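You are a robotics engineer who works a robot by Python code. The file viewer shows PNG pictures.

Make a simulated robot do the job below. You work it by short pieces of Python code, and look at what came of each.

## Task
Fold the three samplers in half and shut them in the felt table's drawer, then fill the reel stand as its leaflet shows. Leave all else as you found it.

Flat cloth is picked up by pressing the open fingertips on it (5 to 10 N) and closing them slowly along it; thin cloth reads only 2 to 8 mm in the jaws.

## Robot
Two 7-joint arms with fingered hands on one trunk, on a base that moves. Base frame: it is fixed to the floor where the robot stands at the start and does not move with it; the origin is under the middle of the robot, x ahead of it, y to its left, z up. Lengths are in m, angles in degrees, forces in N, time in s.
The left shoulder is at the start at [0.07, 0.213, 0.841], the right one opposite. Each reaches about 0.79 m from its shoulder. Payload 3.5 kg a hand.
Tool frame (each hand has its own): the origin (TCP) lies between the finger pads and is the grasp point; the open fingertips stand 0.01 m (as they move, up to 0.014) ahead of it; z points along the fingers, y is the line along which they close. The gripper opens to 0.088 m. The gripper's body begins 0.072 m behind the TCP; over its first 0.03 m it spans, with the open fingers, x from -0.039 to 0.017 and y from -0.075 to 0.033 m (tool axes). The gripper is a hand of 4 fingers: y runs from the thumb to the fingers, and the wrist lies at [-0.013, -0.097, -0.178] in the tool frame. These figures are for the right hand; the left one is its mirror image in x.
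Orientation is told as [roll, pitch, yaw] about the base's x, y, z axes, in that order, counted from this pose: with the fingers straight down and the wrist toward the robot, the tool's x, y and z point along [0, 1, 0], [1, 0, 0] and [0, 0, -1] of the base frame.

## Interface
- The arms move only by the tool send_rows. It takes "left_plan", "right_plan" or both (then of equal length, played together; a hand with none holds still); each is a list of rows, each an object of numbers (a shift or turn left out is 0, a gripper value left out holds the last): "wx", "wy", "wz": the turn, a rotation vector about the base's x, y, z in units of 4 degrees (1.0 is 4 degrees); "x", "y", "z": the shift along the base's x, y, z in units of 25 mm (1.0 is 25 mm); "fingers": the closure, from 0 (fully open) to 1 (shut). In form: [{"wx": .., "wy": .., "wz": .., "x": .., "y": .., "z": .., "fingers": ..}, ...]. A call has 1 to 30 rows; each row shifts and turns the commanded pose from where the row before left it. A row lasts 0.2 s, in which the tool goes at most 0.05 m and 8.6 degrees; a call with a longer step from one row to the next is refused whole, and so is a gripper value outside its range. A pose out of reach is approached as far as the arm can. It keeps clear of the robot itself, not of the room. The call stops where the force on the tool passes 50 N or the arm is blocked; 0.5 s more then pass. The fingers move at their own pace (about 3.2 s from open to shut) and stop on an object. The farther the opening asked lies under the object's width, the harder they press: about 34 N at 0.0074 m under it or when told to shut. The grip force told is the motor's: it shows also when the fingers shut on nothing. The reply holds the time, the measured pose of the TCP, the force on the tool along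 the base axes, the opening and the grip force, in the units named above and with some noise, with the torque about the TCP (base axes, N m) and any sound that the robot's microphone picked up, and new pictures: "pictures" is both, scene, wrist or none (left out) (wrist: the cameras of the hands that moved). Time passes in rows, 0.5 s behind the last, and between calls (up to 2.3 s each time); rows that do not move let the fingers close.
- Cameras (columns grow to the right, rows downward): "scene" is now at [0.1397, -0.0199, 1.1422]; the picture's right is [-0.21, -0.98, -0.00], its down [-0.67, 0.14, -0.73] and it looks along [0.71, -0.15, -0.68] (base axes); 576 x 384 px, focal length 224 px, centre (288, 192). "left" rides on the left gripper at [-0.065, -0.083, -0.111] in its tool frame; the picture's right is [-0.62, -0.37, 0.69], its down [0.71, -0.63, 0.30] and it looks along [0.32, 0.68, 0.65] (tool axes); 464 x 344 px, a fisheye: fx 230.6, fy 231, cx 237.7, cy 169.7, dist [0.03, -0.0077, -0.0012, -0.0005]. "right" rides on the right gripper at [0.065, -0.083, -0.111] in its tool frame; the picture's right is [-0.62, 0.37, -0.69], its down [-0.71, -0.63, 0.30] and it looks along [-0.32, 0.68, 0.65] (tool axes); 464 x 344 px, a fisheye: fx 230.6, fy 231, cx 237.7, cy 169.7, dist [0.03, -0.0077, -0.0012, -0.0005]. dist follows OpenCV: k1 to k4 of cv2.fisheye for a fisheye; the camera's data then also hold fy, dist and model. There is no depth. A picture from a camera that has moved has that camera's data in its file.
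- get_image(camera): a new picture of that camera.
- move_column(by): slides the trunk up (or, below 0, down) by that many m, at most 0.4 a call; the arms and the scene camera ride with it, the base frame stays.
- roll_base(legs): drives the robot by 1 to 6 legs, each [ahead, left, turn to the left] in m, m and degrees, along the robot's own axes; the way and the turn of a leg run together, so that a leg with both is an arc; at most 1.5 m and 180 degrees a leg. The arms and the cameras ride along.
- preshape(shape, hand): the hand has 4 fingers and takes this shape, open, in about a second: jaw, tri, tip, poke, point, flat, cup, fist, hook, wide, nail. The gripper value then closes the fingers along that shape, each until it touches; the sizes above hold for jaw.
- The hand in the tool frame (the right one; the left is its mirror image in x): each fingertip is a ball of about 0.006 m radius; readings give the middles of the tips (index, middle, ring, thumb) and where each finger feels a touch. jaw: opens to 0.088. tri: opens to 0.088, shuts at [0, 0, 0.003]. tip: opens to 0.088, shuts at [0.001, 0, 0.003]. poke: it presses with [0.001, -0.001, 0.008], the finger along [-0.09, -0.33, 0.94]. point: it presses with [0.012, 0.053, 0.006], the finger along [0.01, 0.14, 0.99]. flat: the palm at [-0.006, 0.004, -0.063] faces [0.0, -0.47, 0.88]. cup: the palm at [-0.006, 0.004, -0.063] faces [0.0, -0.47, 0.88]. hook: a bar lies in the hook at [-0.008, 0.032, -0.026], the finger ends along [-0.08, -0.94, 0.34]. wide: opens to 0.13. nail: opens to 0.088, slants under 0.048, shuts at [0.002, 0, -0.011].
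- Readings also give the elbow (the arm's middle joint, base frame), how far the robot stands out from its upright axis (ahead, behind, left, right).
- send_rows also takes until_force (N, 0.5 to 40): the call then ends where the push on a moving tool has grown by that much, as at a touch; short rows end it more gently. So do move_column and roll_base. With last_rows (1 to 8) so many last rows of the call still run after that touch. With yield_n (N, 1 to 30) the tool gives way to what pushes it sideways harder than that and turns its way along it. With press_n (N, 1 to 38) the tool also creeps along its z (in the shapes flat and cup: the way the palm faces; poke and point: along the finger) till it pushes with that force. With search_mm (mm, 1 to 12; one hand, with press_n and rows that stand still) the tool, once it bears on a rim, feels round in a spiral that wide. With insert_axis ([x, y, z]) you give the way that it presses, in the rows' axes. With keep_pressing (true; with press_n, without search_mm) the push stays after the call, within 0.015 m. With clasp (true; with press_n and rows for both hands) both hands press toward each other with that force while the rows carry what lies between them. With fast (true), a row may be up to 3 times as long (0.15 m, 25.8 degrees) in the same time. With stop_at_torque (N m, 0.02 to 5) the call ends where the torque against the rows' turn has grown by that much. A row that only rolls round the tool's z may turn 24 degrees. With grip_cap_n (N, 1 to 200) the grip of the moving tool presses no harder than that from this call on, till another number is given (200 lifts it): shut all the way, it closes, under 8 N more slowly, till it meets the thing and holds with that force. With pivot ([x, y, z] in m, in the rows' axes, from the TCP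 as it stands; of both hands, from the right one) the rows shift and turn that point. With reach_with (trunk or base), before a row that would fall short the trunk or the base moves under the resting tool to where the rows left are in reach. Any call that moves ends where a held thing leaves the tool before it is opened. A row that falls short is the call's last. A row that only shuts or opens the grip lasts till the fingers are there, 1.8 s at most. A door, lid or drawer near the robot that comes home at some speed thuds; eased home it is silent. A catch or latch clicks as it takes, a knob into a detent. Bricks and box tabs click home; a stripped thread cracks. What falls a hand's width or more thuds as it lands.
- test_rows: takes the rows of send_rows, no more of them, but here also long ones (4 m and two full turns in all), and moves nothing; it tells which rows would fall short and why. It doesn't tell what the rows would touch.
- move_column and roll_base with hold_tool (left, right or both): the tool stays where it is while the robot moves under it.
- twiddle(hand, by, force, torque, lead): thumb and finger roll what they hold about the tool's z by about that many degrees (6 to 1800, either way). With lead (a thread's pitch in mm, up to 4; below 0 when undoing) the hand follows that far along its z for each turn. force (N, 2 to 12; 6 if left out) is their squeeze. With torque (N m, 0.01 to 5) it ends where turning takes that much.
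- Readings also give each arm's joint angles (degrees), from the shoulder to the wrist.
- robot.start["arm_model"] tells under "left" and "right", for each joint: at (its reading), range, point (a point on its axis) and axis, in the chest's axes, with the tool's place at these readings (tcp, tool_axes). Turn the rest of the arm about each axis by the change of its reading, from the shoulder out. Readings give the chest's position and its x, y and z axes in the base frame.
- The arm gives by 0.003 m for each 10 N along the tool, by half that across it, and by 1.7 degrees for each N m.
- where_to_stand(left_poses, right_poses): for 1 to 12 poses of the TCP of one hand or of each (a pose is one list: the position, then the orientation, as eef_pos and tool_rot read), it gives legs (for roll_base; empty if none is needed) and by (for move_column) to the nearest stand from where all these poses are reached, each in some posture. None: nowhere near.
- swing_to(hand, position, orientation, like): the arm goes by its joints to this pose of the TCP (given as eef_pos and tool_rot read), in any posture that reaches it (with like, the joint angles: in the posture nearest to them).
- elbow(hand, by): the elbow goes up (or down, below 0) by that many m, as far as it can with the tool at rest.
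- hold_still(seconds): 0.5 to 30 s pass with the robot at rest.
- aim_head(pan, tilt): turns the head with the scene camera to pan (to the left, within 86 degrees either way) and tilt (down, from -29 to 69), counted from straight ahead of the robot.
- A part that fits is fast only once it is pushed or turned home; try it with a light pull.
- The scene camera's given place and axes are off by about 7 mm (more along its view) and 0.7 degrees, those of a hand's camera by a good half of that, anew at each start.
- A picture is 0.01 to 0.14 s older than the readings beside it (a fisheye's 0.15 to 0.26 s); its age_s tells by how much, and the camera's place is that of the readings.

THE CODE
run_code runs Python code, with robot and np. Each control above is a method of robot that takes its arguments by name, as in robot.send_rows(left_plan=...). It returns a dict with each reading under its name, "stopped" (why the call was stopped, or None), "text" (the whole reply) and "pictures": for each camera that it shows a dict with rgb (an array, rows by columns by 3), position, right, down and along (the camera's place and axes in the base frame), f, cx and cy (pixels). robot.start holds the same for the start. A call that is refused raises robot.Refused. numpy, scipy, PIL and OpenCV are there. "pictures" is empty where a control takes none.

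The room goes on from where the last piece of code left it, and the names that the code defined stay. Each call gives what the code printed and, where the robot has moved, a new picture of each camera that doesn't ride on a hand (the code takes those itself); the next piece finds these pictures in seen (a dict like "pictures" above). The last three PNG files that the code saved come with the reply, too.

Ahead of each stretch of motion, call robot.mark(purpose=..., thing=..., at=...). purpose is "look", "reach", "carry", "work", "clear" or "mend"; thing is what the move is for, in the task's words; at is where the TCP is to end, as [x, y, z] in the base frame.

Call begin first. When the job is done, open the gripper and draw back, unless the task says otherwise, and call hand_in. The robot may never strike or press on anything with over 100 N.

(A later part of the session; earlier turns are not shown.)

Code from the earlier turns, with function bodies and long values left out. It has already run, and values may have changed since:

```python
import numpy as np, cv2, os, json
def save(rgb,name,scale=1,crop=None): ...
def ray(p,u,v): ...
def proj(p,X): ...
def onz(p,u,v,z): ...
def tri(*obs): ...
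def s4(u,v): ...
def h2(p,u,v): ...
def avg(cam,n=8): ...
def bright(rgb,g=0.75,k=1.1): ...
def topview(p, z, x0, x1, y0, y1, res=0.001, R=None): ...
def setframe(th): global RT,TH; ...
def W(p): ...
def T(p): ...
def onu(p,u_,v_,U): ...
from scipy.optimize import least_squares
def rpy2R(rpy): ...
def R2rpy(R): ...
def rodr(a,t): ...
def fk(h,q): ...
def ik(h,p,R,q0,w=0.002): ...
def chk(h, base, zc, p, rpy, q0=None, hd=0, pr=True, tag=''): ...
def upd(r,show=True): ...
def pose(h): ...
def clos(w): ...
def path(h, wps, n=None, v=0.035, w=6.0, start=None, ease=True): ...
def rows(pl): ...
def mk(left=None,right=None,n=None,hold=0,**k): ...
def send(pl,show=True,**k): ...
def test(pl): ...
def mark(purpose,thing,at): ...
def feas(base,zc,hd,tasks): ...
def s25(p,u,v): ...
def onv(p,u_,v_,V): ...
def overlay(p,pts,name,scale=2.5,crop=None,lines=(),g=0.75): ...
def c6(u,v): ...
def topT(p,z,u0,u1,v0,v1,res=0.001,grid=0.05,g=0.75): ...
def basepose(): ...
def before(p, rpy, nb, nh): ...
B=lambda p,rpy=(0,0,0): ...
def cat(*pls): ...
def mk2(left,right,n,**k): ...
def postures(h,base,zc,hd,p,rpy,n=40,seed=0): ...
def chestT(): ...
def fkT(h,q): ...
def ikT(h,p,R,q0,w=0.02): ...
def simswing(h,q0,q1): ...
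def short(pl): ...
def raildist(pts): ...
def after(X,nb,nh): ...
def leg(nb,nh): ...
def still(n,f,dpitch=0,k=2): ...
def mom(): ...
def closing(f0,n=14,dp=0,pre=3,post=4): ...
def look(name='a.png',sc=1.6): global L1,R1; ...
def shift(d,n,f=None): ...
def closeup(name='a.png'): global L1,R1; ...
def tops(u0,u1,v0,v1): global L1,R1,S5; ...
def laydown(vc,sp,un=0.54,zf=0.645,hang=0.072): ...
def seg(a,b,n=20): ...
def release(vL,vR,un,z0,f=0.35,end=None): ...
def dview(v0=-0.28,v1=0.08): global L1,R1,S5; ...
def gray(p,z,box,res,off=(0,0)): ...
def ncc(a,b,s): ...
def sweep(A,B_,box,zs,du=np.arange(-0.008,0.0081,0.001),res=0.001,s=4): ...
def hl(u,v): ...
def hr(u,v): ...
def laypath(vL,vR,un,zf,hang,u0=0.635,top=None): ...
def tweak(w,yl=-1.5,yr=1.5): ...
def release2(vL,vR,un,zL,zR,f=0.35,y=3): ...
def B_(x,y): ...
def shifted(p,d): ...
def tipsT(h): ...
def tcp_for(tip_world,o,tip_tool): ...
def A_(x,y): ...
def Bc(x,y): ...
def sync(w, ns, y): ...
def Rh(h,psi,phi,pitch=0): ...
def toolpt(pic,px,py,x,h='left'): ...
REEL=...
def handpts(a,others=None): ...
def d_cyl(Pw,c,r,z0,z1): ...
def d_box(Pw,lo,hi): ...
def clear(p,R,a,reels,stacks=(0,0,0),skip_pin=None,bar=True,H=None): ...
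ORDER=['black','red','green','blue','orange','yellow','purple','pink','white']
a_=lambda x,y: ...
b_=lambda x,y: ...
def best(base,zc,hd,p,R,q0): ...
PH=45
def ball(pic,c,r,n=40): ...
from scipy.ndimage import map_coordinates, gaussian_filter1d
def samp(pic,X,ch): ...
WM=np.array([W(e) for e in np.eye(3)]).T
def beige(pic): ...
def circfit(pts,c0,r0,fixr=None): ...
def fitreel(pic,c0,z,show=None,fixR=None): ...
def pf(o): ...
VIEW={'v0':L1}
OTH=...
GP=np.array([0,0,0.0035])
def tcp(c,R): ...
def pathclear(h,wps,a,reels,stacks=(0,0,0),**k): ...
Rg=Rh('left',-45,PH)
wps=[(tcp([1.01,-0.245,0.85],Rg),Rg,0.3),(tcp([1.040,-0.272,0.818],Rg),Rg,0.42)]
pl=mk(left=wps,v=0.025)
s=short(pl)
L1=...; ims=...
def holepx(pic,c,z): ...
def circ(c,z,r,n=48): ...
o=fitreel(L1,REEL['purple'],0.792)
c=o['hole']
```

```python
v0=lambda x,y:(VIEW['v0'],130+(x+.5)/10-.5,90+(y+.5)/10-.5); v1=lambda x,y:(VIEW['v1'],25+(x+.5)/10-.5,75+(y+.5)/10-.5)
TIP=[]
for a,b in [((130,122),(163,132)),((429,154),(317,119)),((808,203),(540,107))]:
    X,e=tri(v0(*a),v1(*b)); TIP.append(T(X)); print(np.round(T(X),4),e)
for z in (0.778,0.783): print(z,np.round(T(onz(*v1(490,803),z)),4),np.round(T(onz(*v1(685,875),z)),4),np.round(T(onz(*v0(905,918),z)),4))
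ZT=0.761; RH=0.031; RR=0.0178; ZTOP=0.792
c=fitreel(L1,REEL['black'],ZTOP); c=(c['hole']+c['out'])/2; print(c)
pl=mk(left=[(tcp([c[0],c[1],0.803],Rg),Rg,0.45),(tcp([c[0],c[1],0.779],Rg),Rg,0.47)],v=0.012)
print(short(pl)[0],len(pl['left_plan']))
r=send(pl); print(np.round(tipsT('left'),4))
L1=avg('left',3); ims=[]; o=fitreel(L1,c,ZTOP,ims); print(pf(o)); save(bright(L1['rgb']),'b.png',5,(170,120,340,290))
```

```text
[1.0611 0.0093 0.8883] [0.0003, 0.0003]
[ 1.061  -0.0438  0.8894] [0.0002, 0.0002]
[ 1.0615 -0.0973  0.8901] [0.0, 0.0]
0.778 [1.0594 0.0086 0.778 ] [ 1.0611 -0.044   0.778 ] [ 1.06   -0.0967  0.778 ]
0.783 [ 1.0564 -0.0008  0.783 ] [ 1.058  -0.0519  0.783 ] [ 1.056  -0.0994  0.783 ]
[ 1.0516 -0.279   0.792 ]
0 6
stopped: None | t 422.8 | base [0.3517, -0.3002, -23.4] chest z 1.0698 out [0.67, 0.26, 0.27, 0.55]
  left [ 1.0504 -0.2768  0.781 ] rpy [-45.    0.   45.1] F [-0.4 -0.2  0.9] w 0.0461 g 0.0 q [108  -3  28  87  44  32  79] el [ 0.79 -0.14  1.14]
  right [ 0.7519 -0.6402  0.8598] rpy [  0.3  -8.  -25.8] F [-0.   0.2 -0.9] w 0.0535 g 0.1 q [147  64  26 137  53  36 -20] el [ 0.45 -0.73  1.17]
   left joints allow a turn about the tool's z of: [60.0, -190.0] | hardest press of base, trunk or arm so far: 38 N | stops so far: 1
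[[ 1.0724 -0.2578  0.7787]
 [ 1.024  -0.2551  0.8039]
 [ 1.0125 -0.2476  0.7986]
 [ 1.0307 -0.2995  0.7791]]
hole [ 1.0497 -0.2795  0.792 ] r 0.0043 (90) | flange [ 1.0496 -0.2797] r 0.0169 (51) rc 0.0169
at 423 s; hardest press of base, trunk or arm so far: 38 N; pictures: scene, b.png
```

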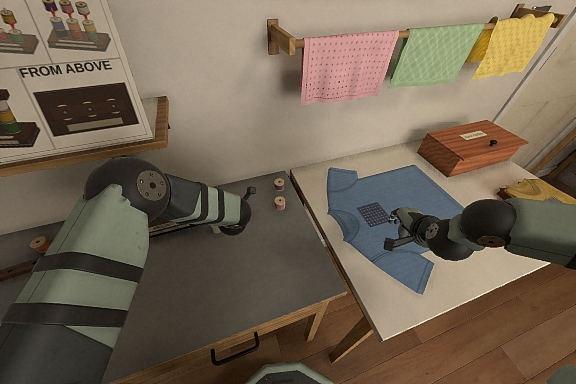

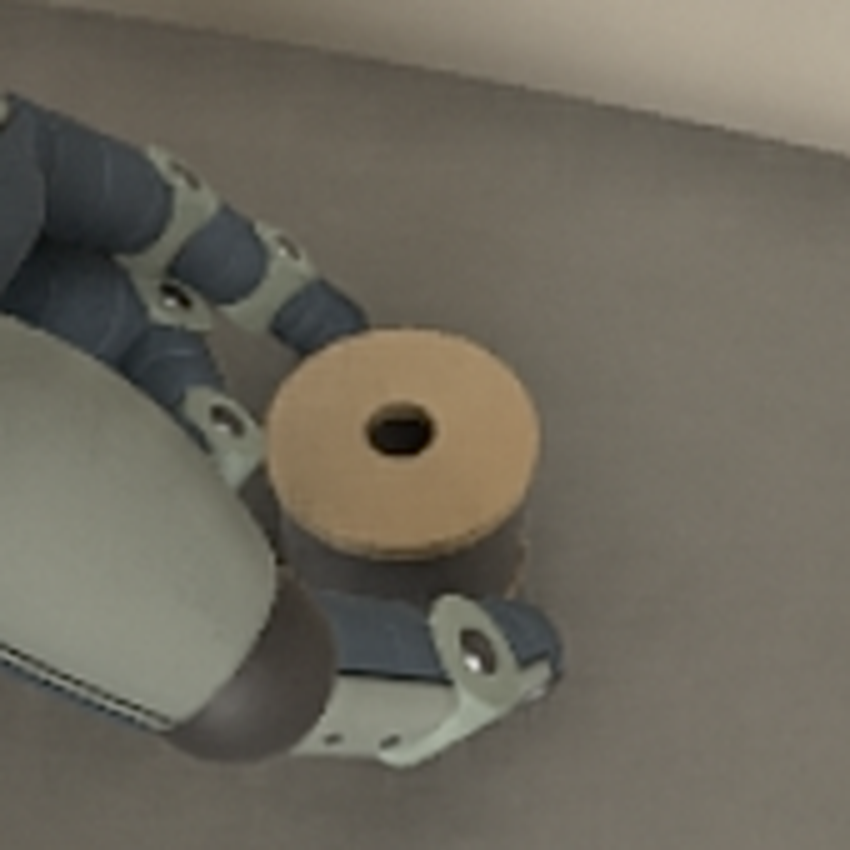

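```python
def avgp(cam='left',n=4):
    ps=[robot.get_image(camera=cam)['pictures'][cam] for _ in range(n)]
    p=dict(ps[-1]); p['rgb']=np.mean([q['rgb'].astype(float) for q in ps],0)
    p['position']=np.mean([q['position'] for q in ps],0); M=np.mean([[q['right'],q['down'],q['along']] for q in ps],0); U_,_,Vt=np.linalg.svd(M); M=U_@Vt
    p['right'],p['down'],p['along']=M; p['spread']=np.std([q['position'] for q in ps],0); return p
VIEW['v2']=avgp(); print(VIEW['v2']['spread'],VIEW['v2'].get('age_s'))
for k in('v0','v1','v2'): print(k,np.round(T(VIEW[k]['position']),4))
for z in (0.792,0.786,0.780):
    for k in('v0','v1','v2'):
        print(z,k,pf(fitreel(VIEW[k],c+[(0.792-z)*0.6,0,0],z)))
for n in('pink','purple','white'):
    for k in('v0','v1','v2'):
        try: print(n,k,pf(fitreel(VIEW[k],REEL[n] if n!='purple' else (1.09,-0.434),0.792)))
        except Exception as e: print(n,k,'-')
save(bright(VIEW['v2']['rgb']),'a.png',2.5)
```

```text
[0. 0. 0.] 0.212
v0 [ 0.8727 -0.223   1.0111]
v1 [ 0.9574 -0.3068  0.9454]
v2 [ 0.9692 -0.3129  0.9064]
0.792 v0 hole [ 1.0506 -0.2789  0.792 ] r 0.0044 (90) | flange [ 1.0508 -0.2791] r 0.0178 (51) rc 0.0179
0.792 v1 hole [ 1.0517 -0.279   0.792 ] r 0.0044 (78) | flange [ 1.0515 -0.279 ] r 0.0176 (52) rc 0.0175
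0.792 v2 hole [ 1.0497 -0.2795  0.792 ] r 0.0043 (90) | flange [ 1.0496 -0.2797] r 0.0169 (52) rc 0.0169
0.786 v0 hole [ 1.0555 -0.2804  0.786 ] r 0.0045 (90) | flange [ 1.0557 -0.2806] r 0.0183 (50) rc 0.0184
0.786 v1 hole [ 1.0554 -0.2779  0.786 ] r 0.0046 (78) | flange [ 1.0552 -0.2779] r 0.0183 (52) rc 0.0182
0.786 v2 hole [ 1.0539 -0.2778  0.786 ] r 0.0045 (90) | flange [ 1.0539 -0.2779] r 0.0178 (52) rc 0.0177
0.78 v0 hole [ 1.0604 -0.282   0.78  ] r 0.0046 (90) | flange [ 1.0606 -0.2821] r 0.0188 (50) rc 0.0189
0.78 v1 hole [ 1.0591 -0.2768  0.78  ] r 0.0048 (78) | flange [ 1.0588 -0.2768] r 0.0190 (52) rc 0.0189
0.78 v2 hole [ 1.0581 -0.276   0.78  ] r 0.0048 (90) | flange [ 1.0581 -0.2762] r 0.0187 (52) rc 0.0186
pink v0 hole [ 1.0046 -0.4118  0.792 ] r 0.0045 (88) | flange [ 1.0045 -0.4119] r 0.0181 (51) rc 0.0180
pink v1 hole [ 1.0056 -0.4098  0.792 ] r 0.0047 (90) | flange [ 1.0056 -0.4098] r 0.0179 (46) rc 0.0179
pink v2 hole [ 1.0053 -0.4062  0.792 ] r 0.0045 (90) | flange [ 1.005  -0.4063] r 0.0175 (24) rc 0.0173
purple v0 hole [ 1.0903 -0.436   0.792 ] r 0.0044 (87) | flange [ 1.0903 -0.4361] r 0.0180 (40) rc 0.0180
purple v1 hole [ 1.0906 -0.4336  0.792 ] r 0.0045 (90) | flange [ 1.0905 -0.4337] r 0.0178 (53) rc 0.0178
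purple v2 hole [ 1.0876 -0.4292  0.792 ] r 0.0044 (90) | flange [ 1.0861 -0.4295] r 0.0185 (27) rc 0.0172
white v0 hole [ 0.9777 -0.2     0.792 ] r 0.0046 (60) | flange [ 0.9774 -0.2002] r 0.0179 (47) rc 0.0177
white v1 hole [ 0.9775 -0.1946  0.792 ] r 0.0053 (35) | flange [ 0.9757 -0.1946] r 0.0179 (12) rc 0.0187
white v2 hole [ 0.986  -0.2178  0.792 ] r 0.0044 (30) | flange [ 0.9842 -0.2219] r 0.0185 (16) rc 0.0151
at 423 s; hardest press of base, trunk or arm so far: 38 N; pictures: a.png
```

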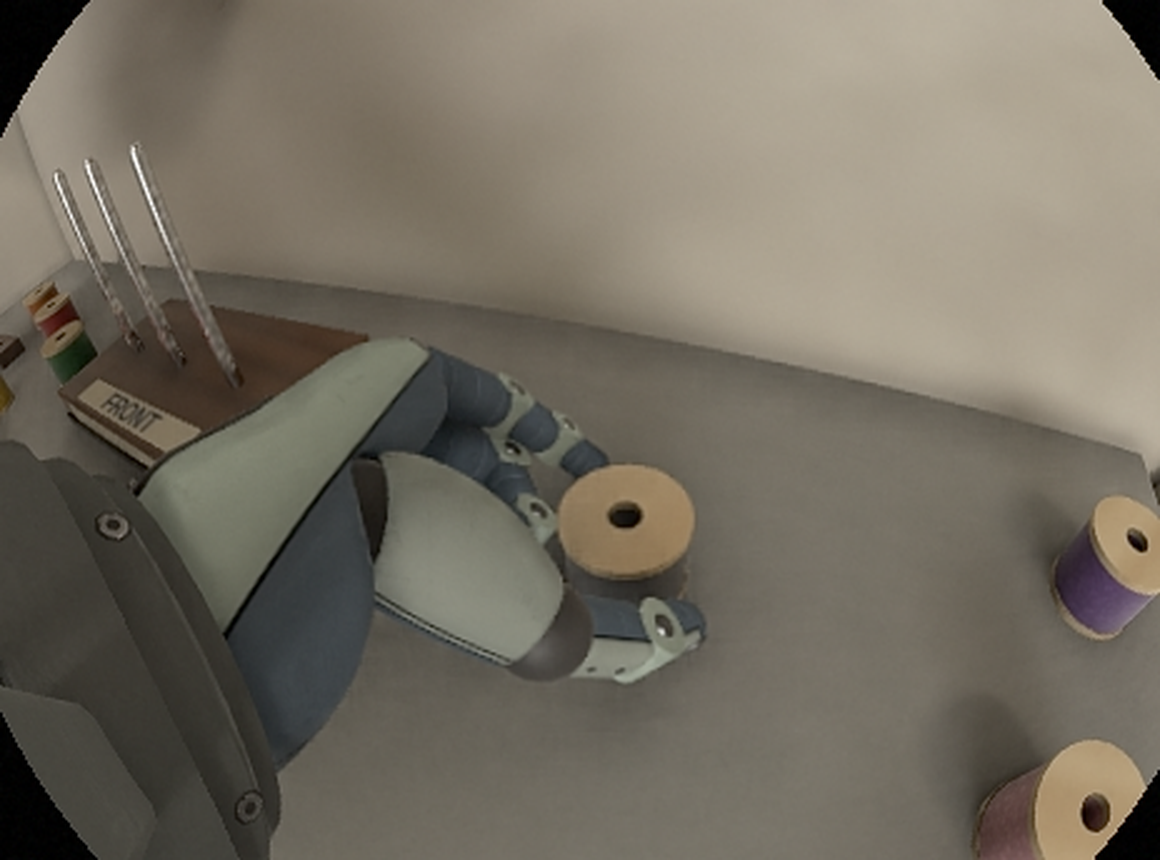

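```python
r=robot.hold_still(seconds=0.5); upd(r,True)
VIEW['v3']=avgp(); print(np.round(T(VIEW['v3']['position']),4),VIEW['v3'].get('age_s'))
print(pf(fitreel(VIEW['v3'],c,0.792))); print(pf(fitreel(VIEW['v3'],(1.09,-0.434),0.792))); print(pf(fitreel(VIEW['v3'],REEL['pink'],0.792)))
print(np.abs(VIEW['v3']['rgb']-VIEW['v2']['rgb']).mean())
```

```text
stopped: None | t 423.3 | base [0.3517, -0.3002, -23.4] chest z 1.0698 out [0.67, 0.26, 0.27, 0.55]
  left [ 1.0504 -0.2769  0.7812] rpy [-45.    0.   45.1] F [-0.5 -0.2  0.9] w 0.0461 g 0.0 q [108  -3  28  87  44  32  79] el [ 0.79 -0.14  1.14]
  right [ 0.7519 -0.6402  0.8598] rpy [  0.3  -8.  -25.8] F [-0.1 -0.1 -0.5] w 0.0535 g 0.1 q [147  64  26 137  53  36 -20] el [ 0.45 -0.73  1.17]
   left_mean force: [-0.44, -0.13, 0.86] | right_mean force: [-0.07, -0.01, -0.69] | hardest press of base, trunk or arm so far: 38 N | stops so far: 1
[ 0.9691 -0.313   0.9066] 0.22
hole [ 1.0518 -0.2788  0.792 ] r 0.0045 (90) | flange [ 1.0516 -0.2789] r 0.0175 (50) rc 0.0174
hole [ 1.0908 -0.4323  0.792 ] r 0.0046 (90) | flange [ 1.0892 -0.4326] r 0.0191 (27) rc 0.0177
hole [ 1.0063 -0.4088  0.792 ] r 0.0046 (90) | flange [ 1.0061 -0.4088] r 0.0180 (25) rc 0.0178
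2.003046373797113
at 423 s; hardest press of base, trunk or arm so far: 38 N; pictures: scene
```

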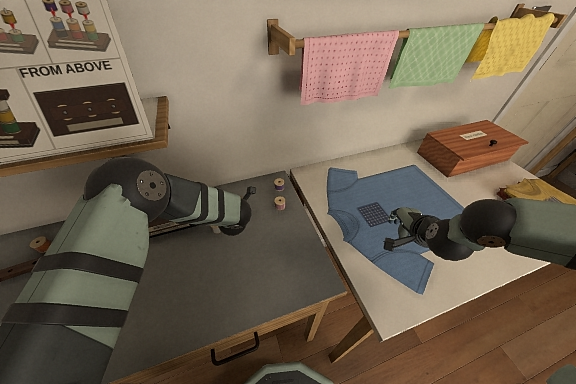

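```python
r=send(dict(left_plan=still(5,1.0)),grip_cap_n=8); print(r['left_fingertips'],r.get('left_touch'))
V=avgp(); ims=[]; o=fitreel(V,c,ZTOP,ims); print(pf(o)); save(bright(V['rgb']),'b.png',5,(170,120,340,290)); save(ims[0],'a.png')
print(np.round(tipsT('left'),4))
```

```text
stopped: None | t 425.4 | base [0.3517, -0.3002, -23.4] chest z 1.0698 out [0.67, 0.26, 0.27, 0.55]
  left [ 1.0503 -0.2769  0.7813] rpy [-45.    0.   45.1] F [-0.4 -0.3  1.2] w 0.0287 g 8.3 q [108  -3  28  87  44  32  79] el [ 0.79 -0.14  1.14]
  right [ 0.7518 -0.6402  0.8598] rpy [  0.3  -8.  -25.8] F [-0.1 -0.1 -0.9] w 0.0535 g 0.1 q [147  64  26 137  53  36 -20] el [ 0.45 -0.73  1.17]
   left_mean force: [-0.43, -0.15, 1.0] | left_touch: [[0.0004, 0.0166, 0.0027], -, -, [0.0001, -0.0176, 0.003]] | right_mean force: [-0.11, -0.02, -0.66] | left joints allow a turn about the tool's z of: [60.0, -190.0] | hardest press of base, trunk or arm so far: 38 N | stops so far: 1
[[0.0004, 0.0192, 0.0045], [0.0066, -0.0028, -0.0486], [0.0214, -0.0047, -0.0534], [0.0004, -0.0215, 0.0035]] [[0.0004, 0.0166, 0.0027], None, None, [0.0001, -0.0176, 0.003]]
hole [ 1.0505 -0.2795  0.792 ] r 0.0044 (90) | flange [ 1.0503 -0.2796] r 0.0175 (52) rc 0.0174
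[[ 1.0659 -0.2653  0.7778]
 [ 1.0206 -0.2513  0.811 ]
 [ 1.0095 -0.2429  0.8039]
 [ 1.0367 -0.2937  0.7785]]
at 425 s; hardest press of base, trunk or arm so far: 38 N; pictures: scene, b.png, a.png
```

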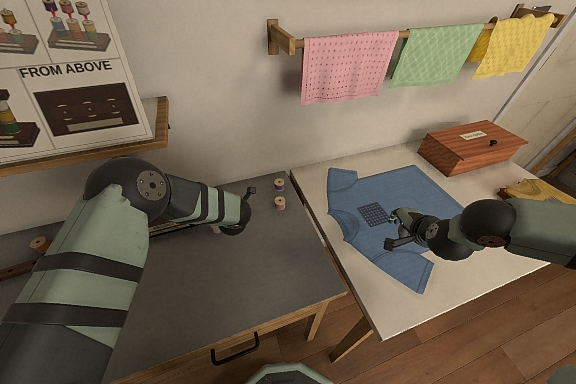

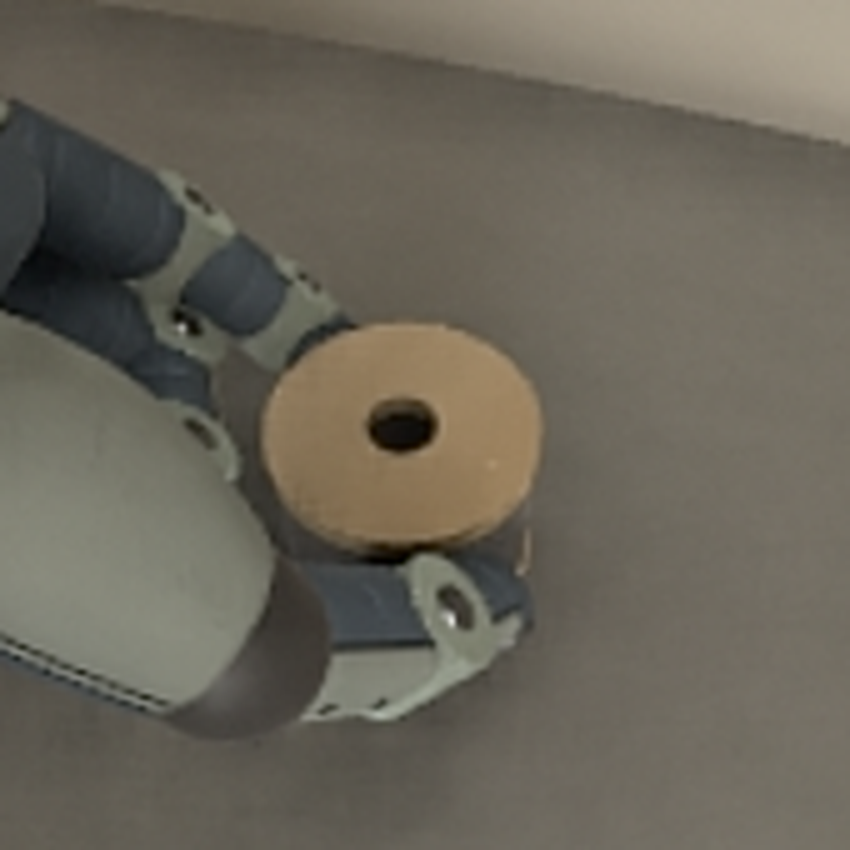

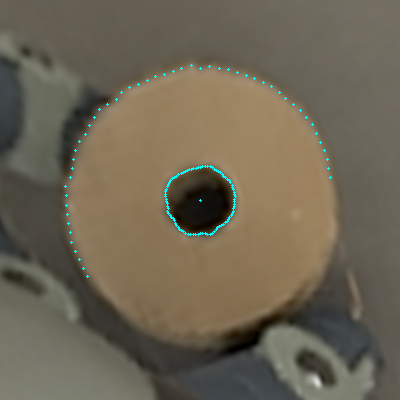

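```python
PINS=[tuple(t[:2]) for t in TIP]; ZP=0.890; ZB=0.778
OTH=[[(0.008,0.021,-0.06,.011),(0.009,0.024,-0.026,.008),(0.008,0.003,-0.026,.007),(0.007,-0.003,-0.043,.006)],[(0.028,0.019,-0.062,.011),(0.026,0.02,-0.03,.008),(0.024,0.001,-0.031,.007),(0.0215,-0.006,-0.048,.006)]]
def clear(p,R,a,reels,stacks=(0,0,0),skip_pin=None,bar=True,H=None):
    H=handpts(a,OTH) if H is None else H; Pw=H[:,:3]@R.T+p; r=H[:,3]; o={}
    for n in reels: o[n]=d_cyl(Pw,REEL[n],RR,0,ZT+RH)
    for i,c_ in enumerate(PINS):
        o['pin%d'%i]=d_cyl(Pw,c_,0.003,0,ZP)
        if stacks[i]: o['stack%d'%i]=d_cyl(Pw,c_,RR,0,ZB+RH*stacks[i])
    o['stand']=d_box(Pw,[1.0,-0.135,0],[1.12,0.05,ZB+0.001]); o['table']=Pw[:,2]-ZT; o['wall']=1.18-Pw[:,0]; o['lwall']=0.49-Pw[:,1]
    o['shelf']=d_box(Pw,[0.975,-0.165,1.082],[1.3,0.31,1.5]); o['bracket']=np.minimum(d_box(Pw,[1.015,-0.135,1.073],[1.3,-0.11,1.1]),d_box(Pw,[1.015,0.255,1.073],[1.3,0.28,1.1]))
    if bar: o['bar']=d_box(Pw,[0.985,0.255,0],[1.035,0.425,ZT+0.015])
    d={k:float((v-r).min()) for k,v in o.items()}; k=min((k for k in d if k!='table'),key=d.get); return d[k],k,d['table']
for j,st in ((0,(0,0,0)),(1,(1,0,0)),(2,(1,1,0)),(0,(1,1,1)),(1,(2,1,1)),(2,(2,2,1))):
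    print(j,st,[' '.join(['%d:'%ps]+['%d%s'%((lambda c_:(c_[0]*1000,c_[1][0]+c_[1][-1]))(clear(tcp([*PINS[j],ZB+RH*st[j]+0.018+dz],Rh('left',ps,PH)),Rh('left',ps,PH),0.028,[],st))) for dz in (0.003,0.012,0.02)]) for ps in (-20,-10,0)])
p,R=pose('left'); INH=dict(top=R.T@((o['hole']+o['out'])/2-p),up=R.T@np.array([0,0,1.]),px=proj(V,W(o['hole']))); print(INH)
Rp=Rh('left',-10,PH)
def reel_to(c_,zb,R): return np.array([c_[0],c_[1],zb+RH])-R@INH['top']
wps=[(p+[0,0,0.03],Rg,1.0),(reel_to((1.02,-0.21),0.875,Rh('left',-35,PH)),Rh('left',-35,PH),1.0),(reel_to((1.02,-0.08),0.905,Rh('left',-15,PH)),Rh('left',-15,PH),1.0),(reel_to((1.03,0.004),0.907,Rp),Rp,1.0)]
print(pathclear('left',wps,0.022,ORDER[1:],v=0.03))
mark('carry','black reel',list(reel_to(PINS[0],ZB,Rp)))
pl=mk(left=wps,v=0.03,hold=2); s=short(pl); print(s[0],s[1][:200],len(pl['left_plan']))
if s[0]==0:
    r=send(pl); V=avgp(); VIEW['p0a']=V; save(bright(V['rgb']),'a.png',2.5); p,R=pose('left')
    top=p+R@INH['top']; o=fitreel(V,top,top[2]); print(np.round(top,4),pf(o))
```

```text
0 (0, 0, 0) ['-20: 14sd 16p0 16p0', '-10: 14sd 16p1 16p1', '0: 11p1 11p1 11p1']
1 (1, 0, 0) ['-20: -1s0 4s0 6p0', '-10: -2s0 2s0 6s0', '0: -1s0 1s0 6s0']
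2 (1, 1, 0) ['-20: 0s1 4s1 6p1', '-10: -1s1 2s1 7s1', '0: 0s1 1s1 6s1']
0 (1, 1, 1) ['-20: 16p0 16p0 16p0', '-10: 16p1 16p1 16p1', '0: 11p1 11p1 11p1']
1 (2, 1, 1) ['-20: -1s0 4s0 6p0', '-10: -2s0 2s0 6s0', '0: -1s0 1s0 6s0']
2 (2, 2, 1) ['-20: 0s1 4s1 6p1', '-10: -1s1 2s1 7s1', '0: 0s1 1s1 6s1']
{'top': array([-0.009 , -0.0018, -0.0062]), 'up': array([-0.7071, -0.    , -0.7071]), 'px': array([250.0233, 204.4821])}
min 0.007 shelf at row 15/16, table 0.023
0 every row is in reach
left fingertips at the last pose, as now bent (base frame): [[1.024, -0.151, 0.924], [0.976, -0.158, 0.957], [0.963, -0.156, 0.95], [1.009, -0.191, 0.925]] 18
stopped: None | t 429.3 | base [0.3517, -0.3002, -23.4] chest z 1.0698 out [0.57, 0.26, 0.42, 0.55]
  left [1.0285 0.0063 0.9267] rpy [-44.9   0.1  79.9] F [-0.8  0.1  0.5] w 0.0286 g 8.1 q [138  23  18 112  63  22  92] el [0.74 0.01 1.26]
  right [ 0.7519 -0.6398  0.8599] rpy [  0.3  -8.  -25.8] F [-0.3  0.2 -0.3] w 0.0535 g 0.2 q [147  64  26 137  53  36 -20] el [ 0.45 -0.73  1.17]
   left_mean force: [-0.54, 0.12, 0.51] | left_touch: [[0.0002, 0.0173, 0.0035], -, -, [-0.0011, -0.0174, 0.003]] | right_mean force: [-0.18, 0.01, -0.67] | left joints allow a turn about the tool's z of: [50.0, -150.0] | hardest press of base, trunk or arm so far: 38 N | stops so far: 1
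[1.0301 0.0042 0.9374] hole [1.0301 0.0039 0.9374] r 0.0045 (74) | flange [1.03   0.0037] r 0.0173 (39) rc 0.0172
at 429 s; hardest press of base, trunk or arm so far: 38 N; pictures: scene, a.png
```

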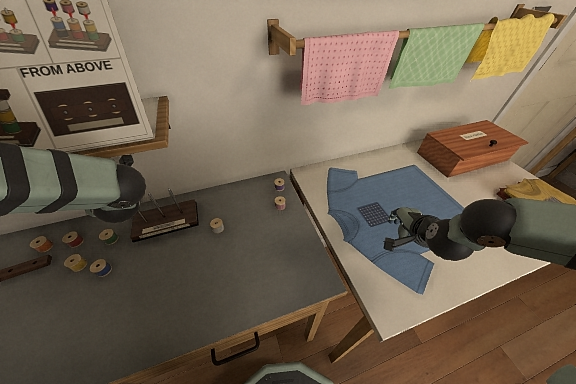

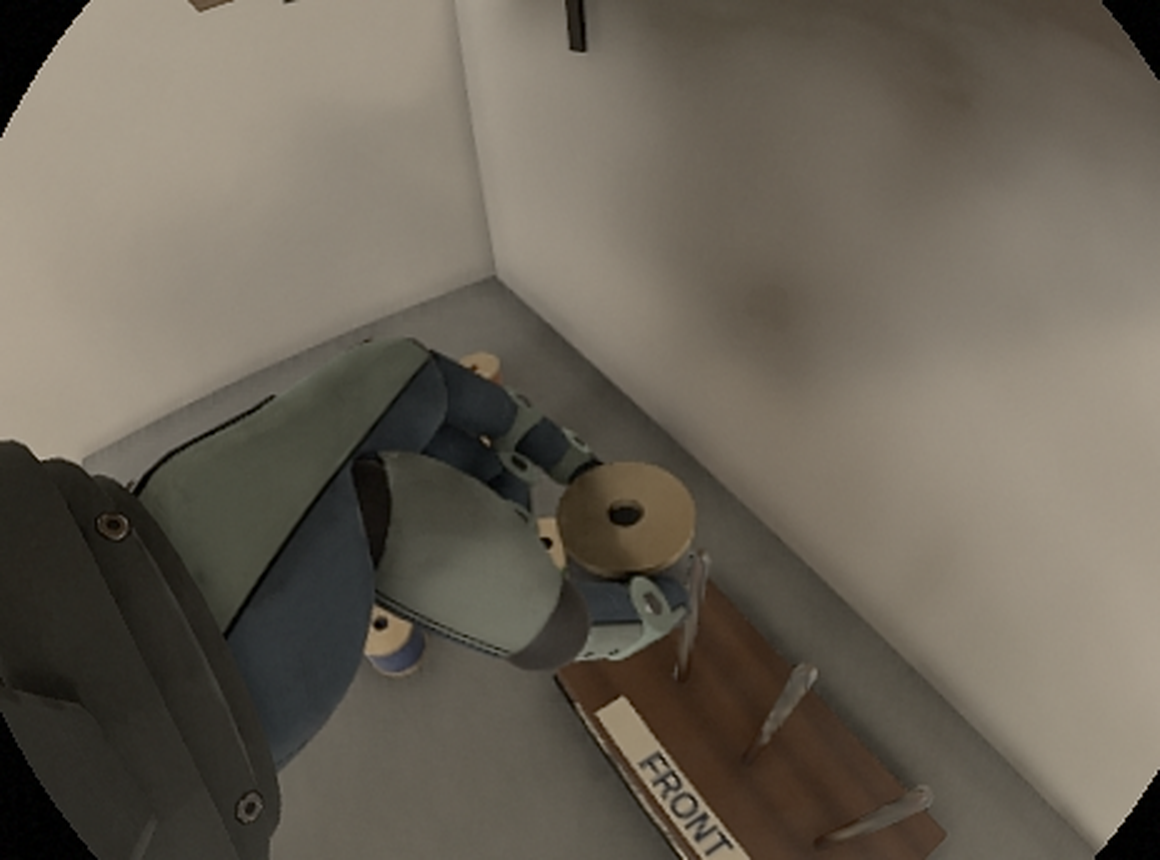

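```python
def pinlines(P3=None,zt=None):
    return [[[c_[0],c_[1],ZB],[c_[0],c_[1],zt or ZP]] for c_ in (P3 or PINS)]
overlay(V,[x for l in pinlines() for x in l],'a.png',9,(255,205,385,344))
save(bright(V['rgb']),'b.png',9,(255,205,385,344))
save(bright(VIEW['v3']['rgb']),'c.png',10,(10,48,110,165))
```

```text
at 429 s; hardest press of base, trunk or arm so far: 38 N; pictures: a.png, b.png, c.png
```

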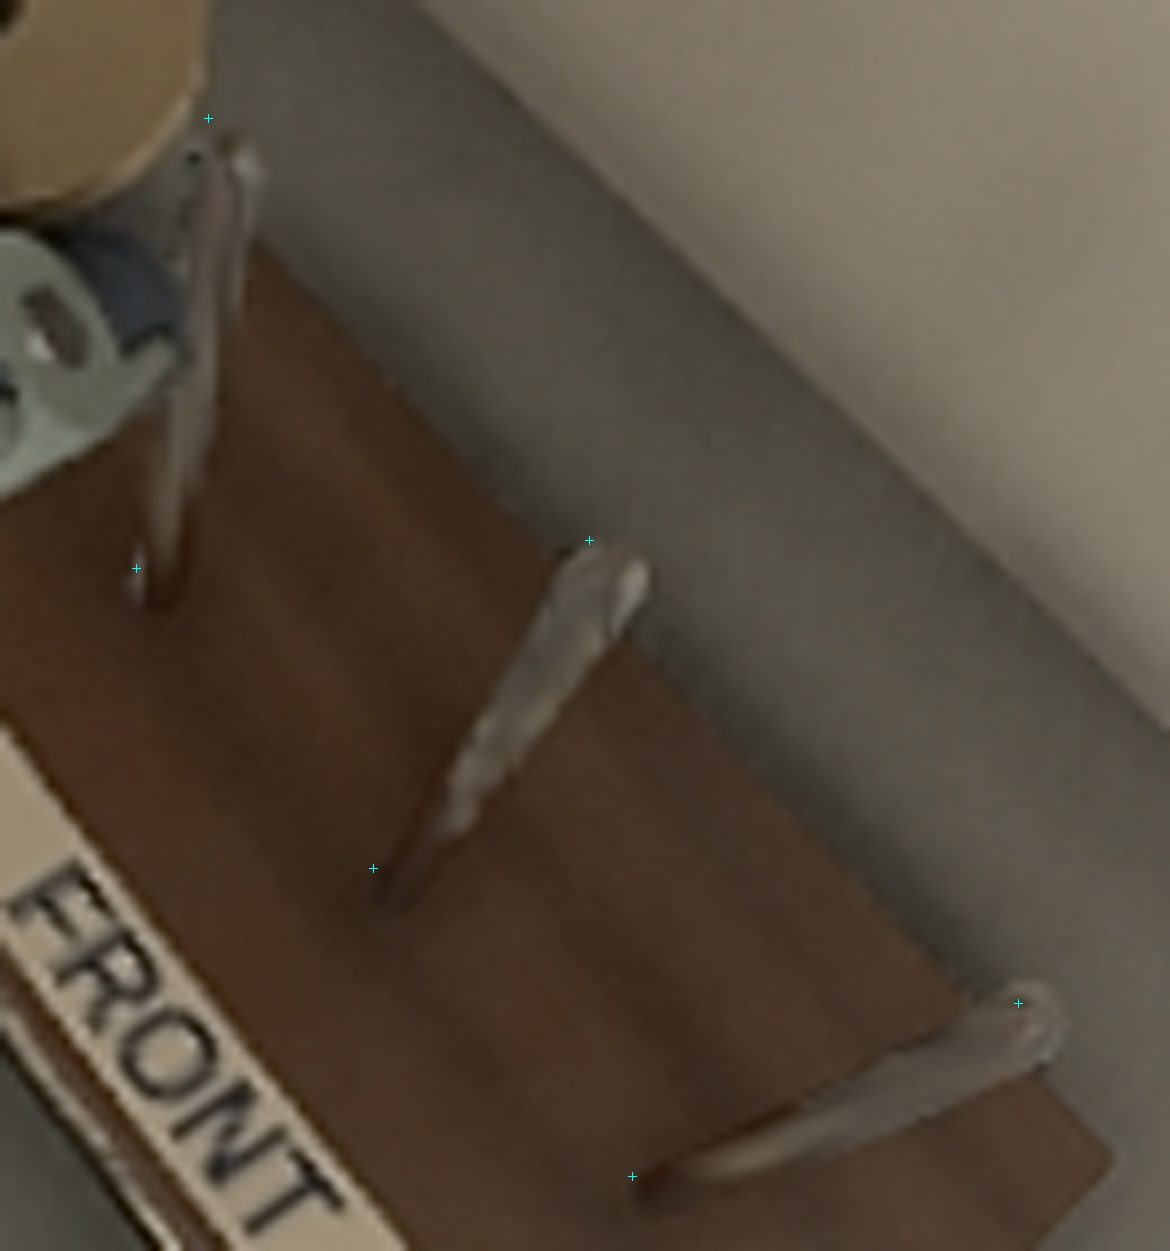

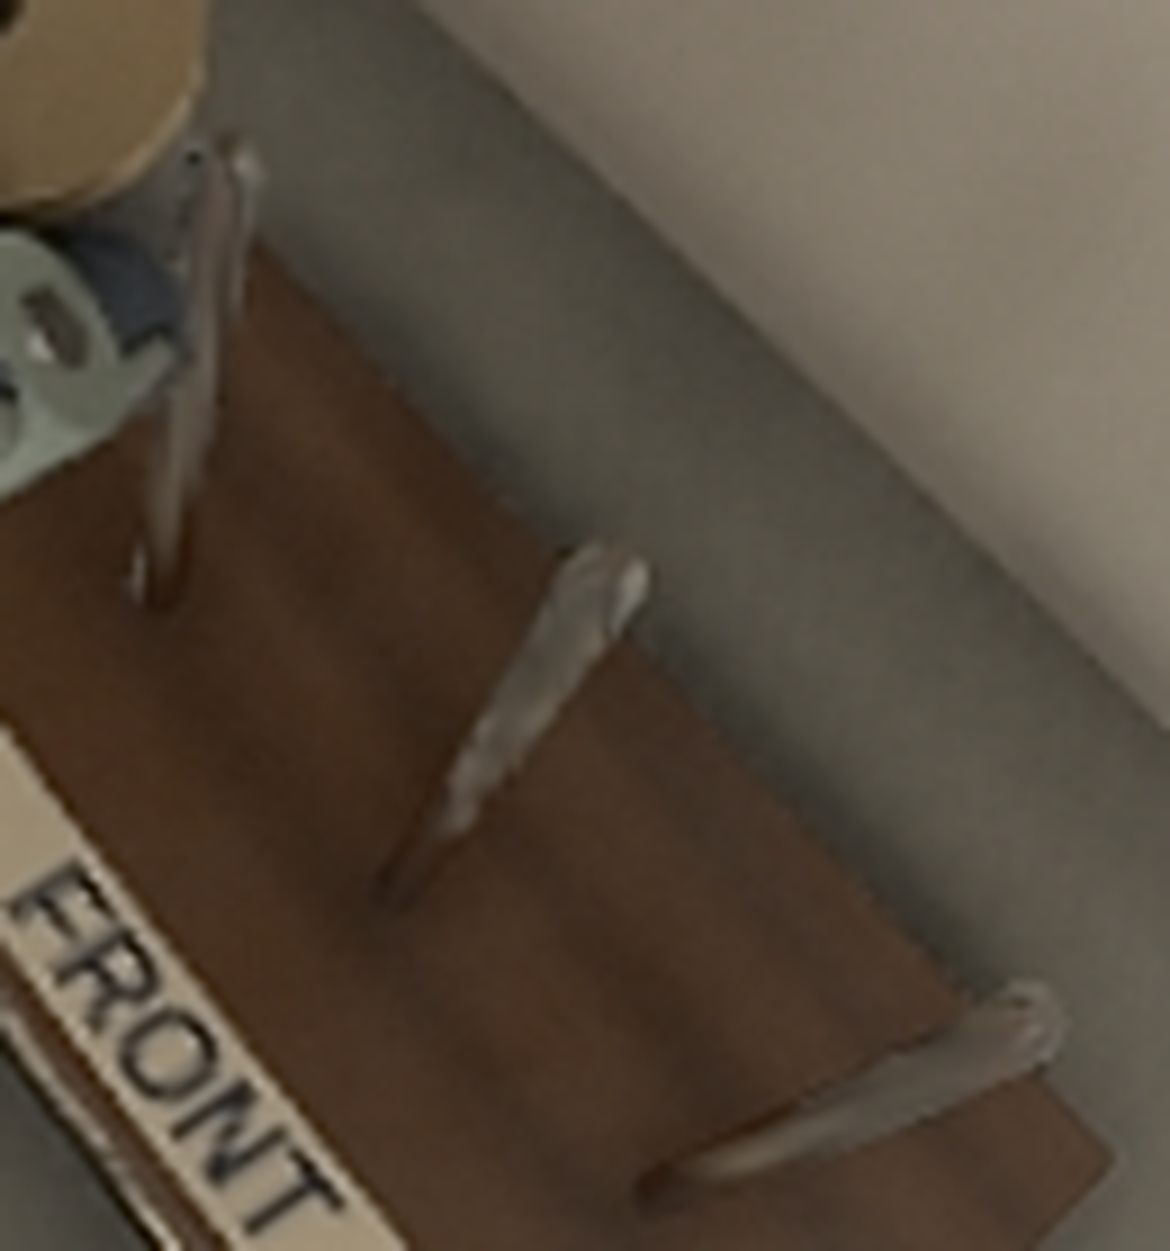

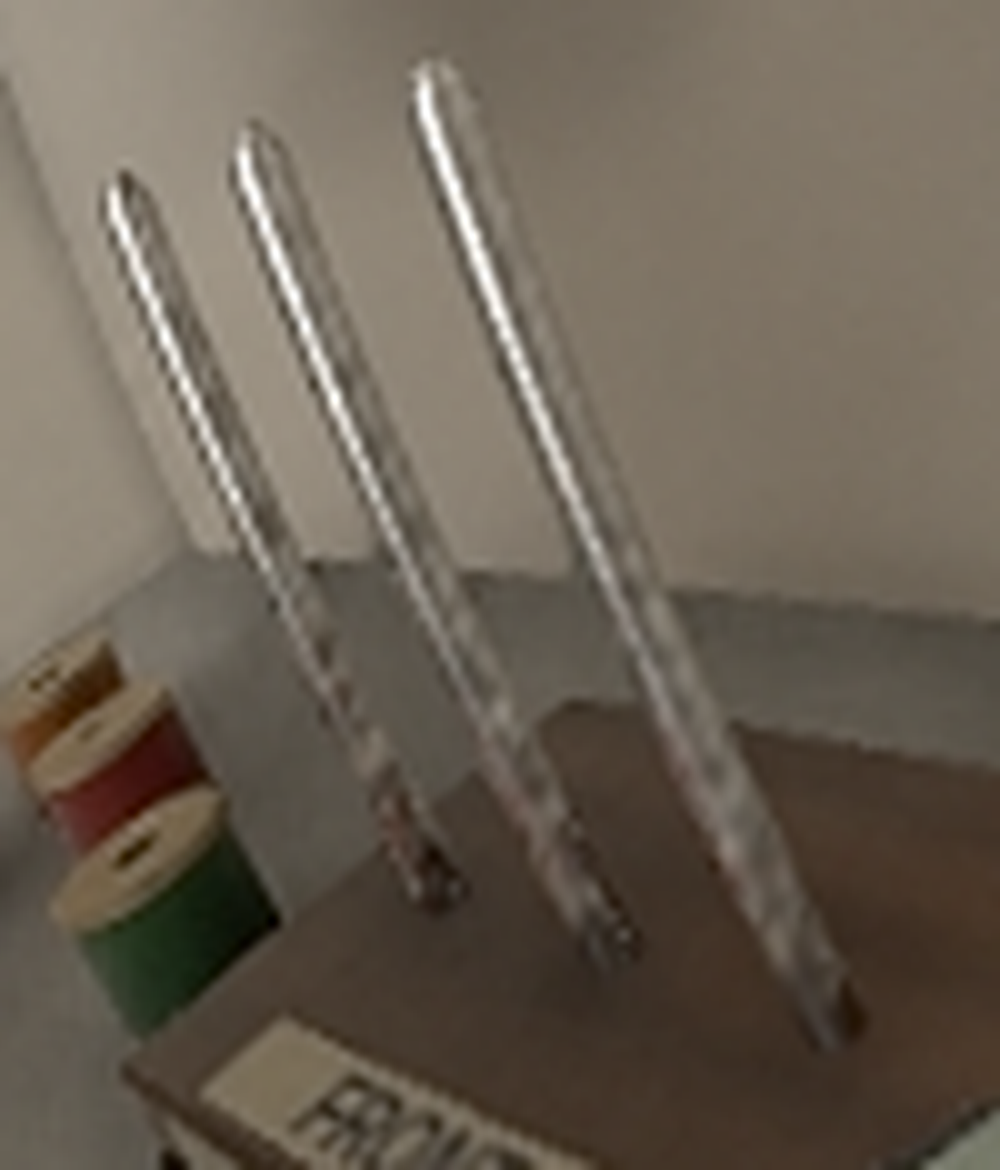

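```python
va=lambda x,y:(VIEW['p0a'],255+(x+.5)/9-.5,205+(y+.5)/9-.5); v3=lambda x,y:(VIEW['v3'],10+(x+.5)/10-.5,48+(y+.5)/10-.5)
TA=[(228,175),(603,588),(1020,1026)]; FA=[(160,585),(400,888),(658,1188)]; T3=[(128,203),(262,155),(442,92)]; F3=[(438,890),(610,945),(838,1028)]
print('cam',np.round(T(VIEW['p0a']['position']),4))
for j in range(3):
    X,e=tri(va(*TA[j]),v3(*T3[j])); Y,f=tri(va(*FA[j]),v3(*F3[j])); print(j,'tip',np.round(T(X),4),e,'foot',np.round(T(Y),4),f)
for zt in (0.884,0.887,0.890): print(zt,[np.round(T(onz(*va(*TA[j]),zt))[:2],4) for j in range(3)])
for zf in (0.775,0.779): print(zf,[np.round(T(onz(*va(*FA[j]),zf))[:2],4) for j in range(3)])
```

```text
cam [ 0.9826 -0.0701  1.0523]
0 tip [1.0606 0.0056 0.8847] [0.0006, 0.0006] foot [1.0597 0.0044 0.7819] [0.0015, 0.0015]
1 tip [ 1.0611 -0.0471  0.8853] [0.0002, 0.0002] foot [ 1.06   -0.0483  0.7825] [0.0008, 0.0008]
2 tip [ 1.0614 -0.0992  0.8868] [0.0004, 0.0004] foot [ 1.0609 -0.1     0.7818] [0.001, 0.001]
0.884 [array([1.0616, 0.0059]), array([ 1.0619, -0.047 ]), array([ 1.0632, -0.0998])]
0.887 [array([1.0602, 0.0045]), array([ 1.0605, -0.0474]), array([ 1.0618, -0.0993])]
0.89 [array([1.0588, 0.0032]), array([ 1.0591, -0.0478]), array([ 1.0604, -0.0988])]
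0.775 [array([1.0632, 0.0062]), array([ 1.063 , -0.0479]), array([ 1.0639, -0.101 ])]
0.779 [array([1.062 , 0.0051]), array([ 1.0619, -0.0482]), array([ 1.0627, -0.1006])]
at 429 s; hardest press of base, trunk or arm so far: 38 N; pictures: none, as the robot has not moved
```

```python
PINS=[(1.061,0.0052),(1.0612,-0.0472),(1.062,-0.0995)]; ZP=0.8885; ZB=0.780
def inhand():
    V=avgp(n=3); p,R=pose('left'); top=p+R@INH['top']; o=fitreel(V,top,top[2]); d=(o['hole']+o['out'])/2-top
    return V,o,d
V,o,d=inhand(); print(np.round(d,4))
pl=mk(left=[(reel_to((1.052,0.005),0.899,Rp),Rp,1.0),(reel_to(PINS[0],0.893,Rp),Rp,1.0)],v=0.012,hold=1)
r=send(pl,show=False); print(pose('left')[0],reel_to(PINS[0],0.893,Rp))
pl=mk(left=[(reel_to(PINS[0],0.868,Rp),Rp,1.0)],v=0.004,ease=False,hold=2)
r=send(pl,until_force=2)
V,o,d=inhand(); print(np.round(d,4),pf(o)); save(bright(V['rgb']),'a.png',4,(170,140,400,344))
```

```text
[-0.0001 -0.0004  0.    ]
[1.0592 0.0076 0.9139] [1.0593 0.0073 0.9133]
stopped: None | t 432.7 | base [0.3517, -0.3002, -23.4] chest z 1.0698 out [0.6, 0.26, 0.43, 0.55]
  left [1.0588 0.0076 0.8881] rpy [-45.2  -0.2  80. ] F [-2.  -0.8  1.4] w 0.0288 g 7.8 q [129  22  18 103  58  24  90] el [0.77 0.   1.23]
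  right [ 0.7517 -0.6398  0.86  ] rpy [  0.3  -8.1 -25.8] F [-0.3  0.1 -0.7] w 0.0535 g 0.0 q [147  64  26 137  53  36 -20] el [ 0.45 -0.73  1.17]
   left_mean force: [-1.93, -0.54, 1.26] | left_touch: [[-0.0003, 0.0161, 0.0025], -, -, [0.0002, -0.0183, 0.0024]] | right_mean force: [-0.2, -0.06, -0.64] | left joints allow a turn about the tool's z of: [160.0, -160.0] | hardest press of base, trunk or arm so far: 38 N | stops so far: 1
[-0.0003 -0.0007  0.    ] hole [1.0601 0.0048 0.8988] r 0.0045 (90) | flange [1.0601 0.0046] r 0.0174 (40) rc 0.0173
at 433 s; hardest press of base, trunk or arm so far: 38 N; pictures: scene, a.png
```

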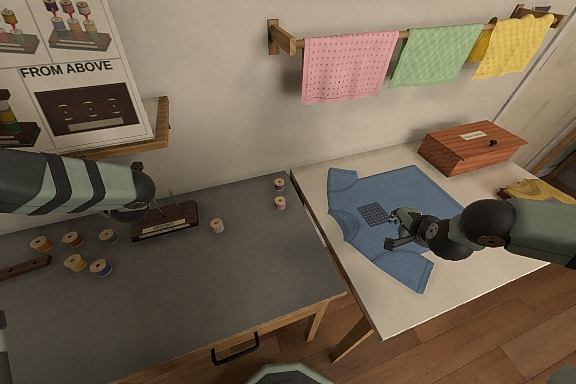

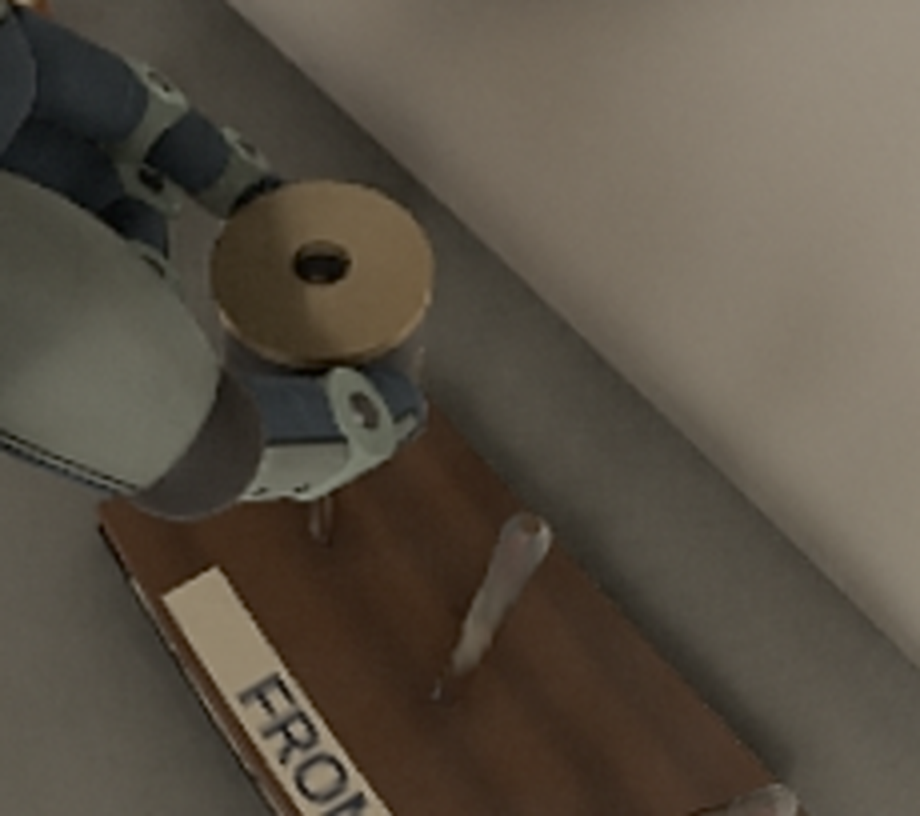

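```python
PINS=[(u-0.0017,v-0.0008) for u,v in PINS]
pl=mk(left=[(reel_to(PINS[0],0.866,Rp),Rp,1.0)],n=1,ease=False)
pl2=dict(left_plan=pl['left_plan']+shift([0,0,-0.078],6,1.0)+shift([0,0,-0.006],1,1.0)+still(2,1.0))
r=send(pl2,until_force=2.5)
V,o,d=inhand(); print(np.round(d,4),pf(o)); save(bright(V['rgb']),'a.png',4,(170,100,400,344))
```

```text
stopped: stopped in row 10 (left hand): the force on the tool changed by as much as was asked; the commanded pose now lies on the row's line, as far along as the tool got | t 437.1 | base [0.3517, -0.3002, -23.4] chest z 1.0698 out [0.6, 0.26, 0.43, 0.55]
  left [1.0583 0.0063 0.8046] rpy [-45.2  -0.1  80.1] F [-0.9  0.   1.3] w 0.0287 g 7.8 q [115  19  17  97  56  30  96] el [ 0.8  -0.02  1.16]
  right [ 0.7519 -0.6398  0.8599] rpy [  0.3  -8.  -25.8] F [-0.2  0.3 -0.8] w 0.0535 g 0.0 q [147  64  26 137  53  36 -20] el [ 0.45 -0.73  1.17]
   left_mean force: [-1.31, 0.24, 4.13] | left_touch: [[-0.0003, 0.0169, 0.0028], -, -, [-0.0011, -0.0188, 0.0034]] | right_mean force: [-0.19, -0.12, -0.56] | left joints allow a turn about the tool's z of: [260.0, -160.0] | hardest press of base, trunk or arm so far: 38 N | stops so far: 1
[ 0.     -0.0007  0.    ] hole [1.06   0.0036 0.8153] r 0.0045 (35) | flange [1.0599 0.0032] r 0.0175 (42) rc 0.0174
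at 437 s; hardest press of base, trunk or arm so far: 38 N; pictures: scene, a.png
```

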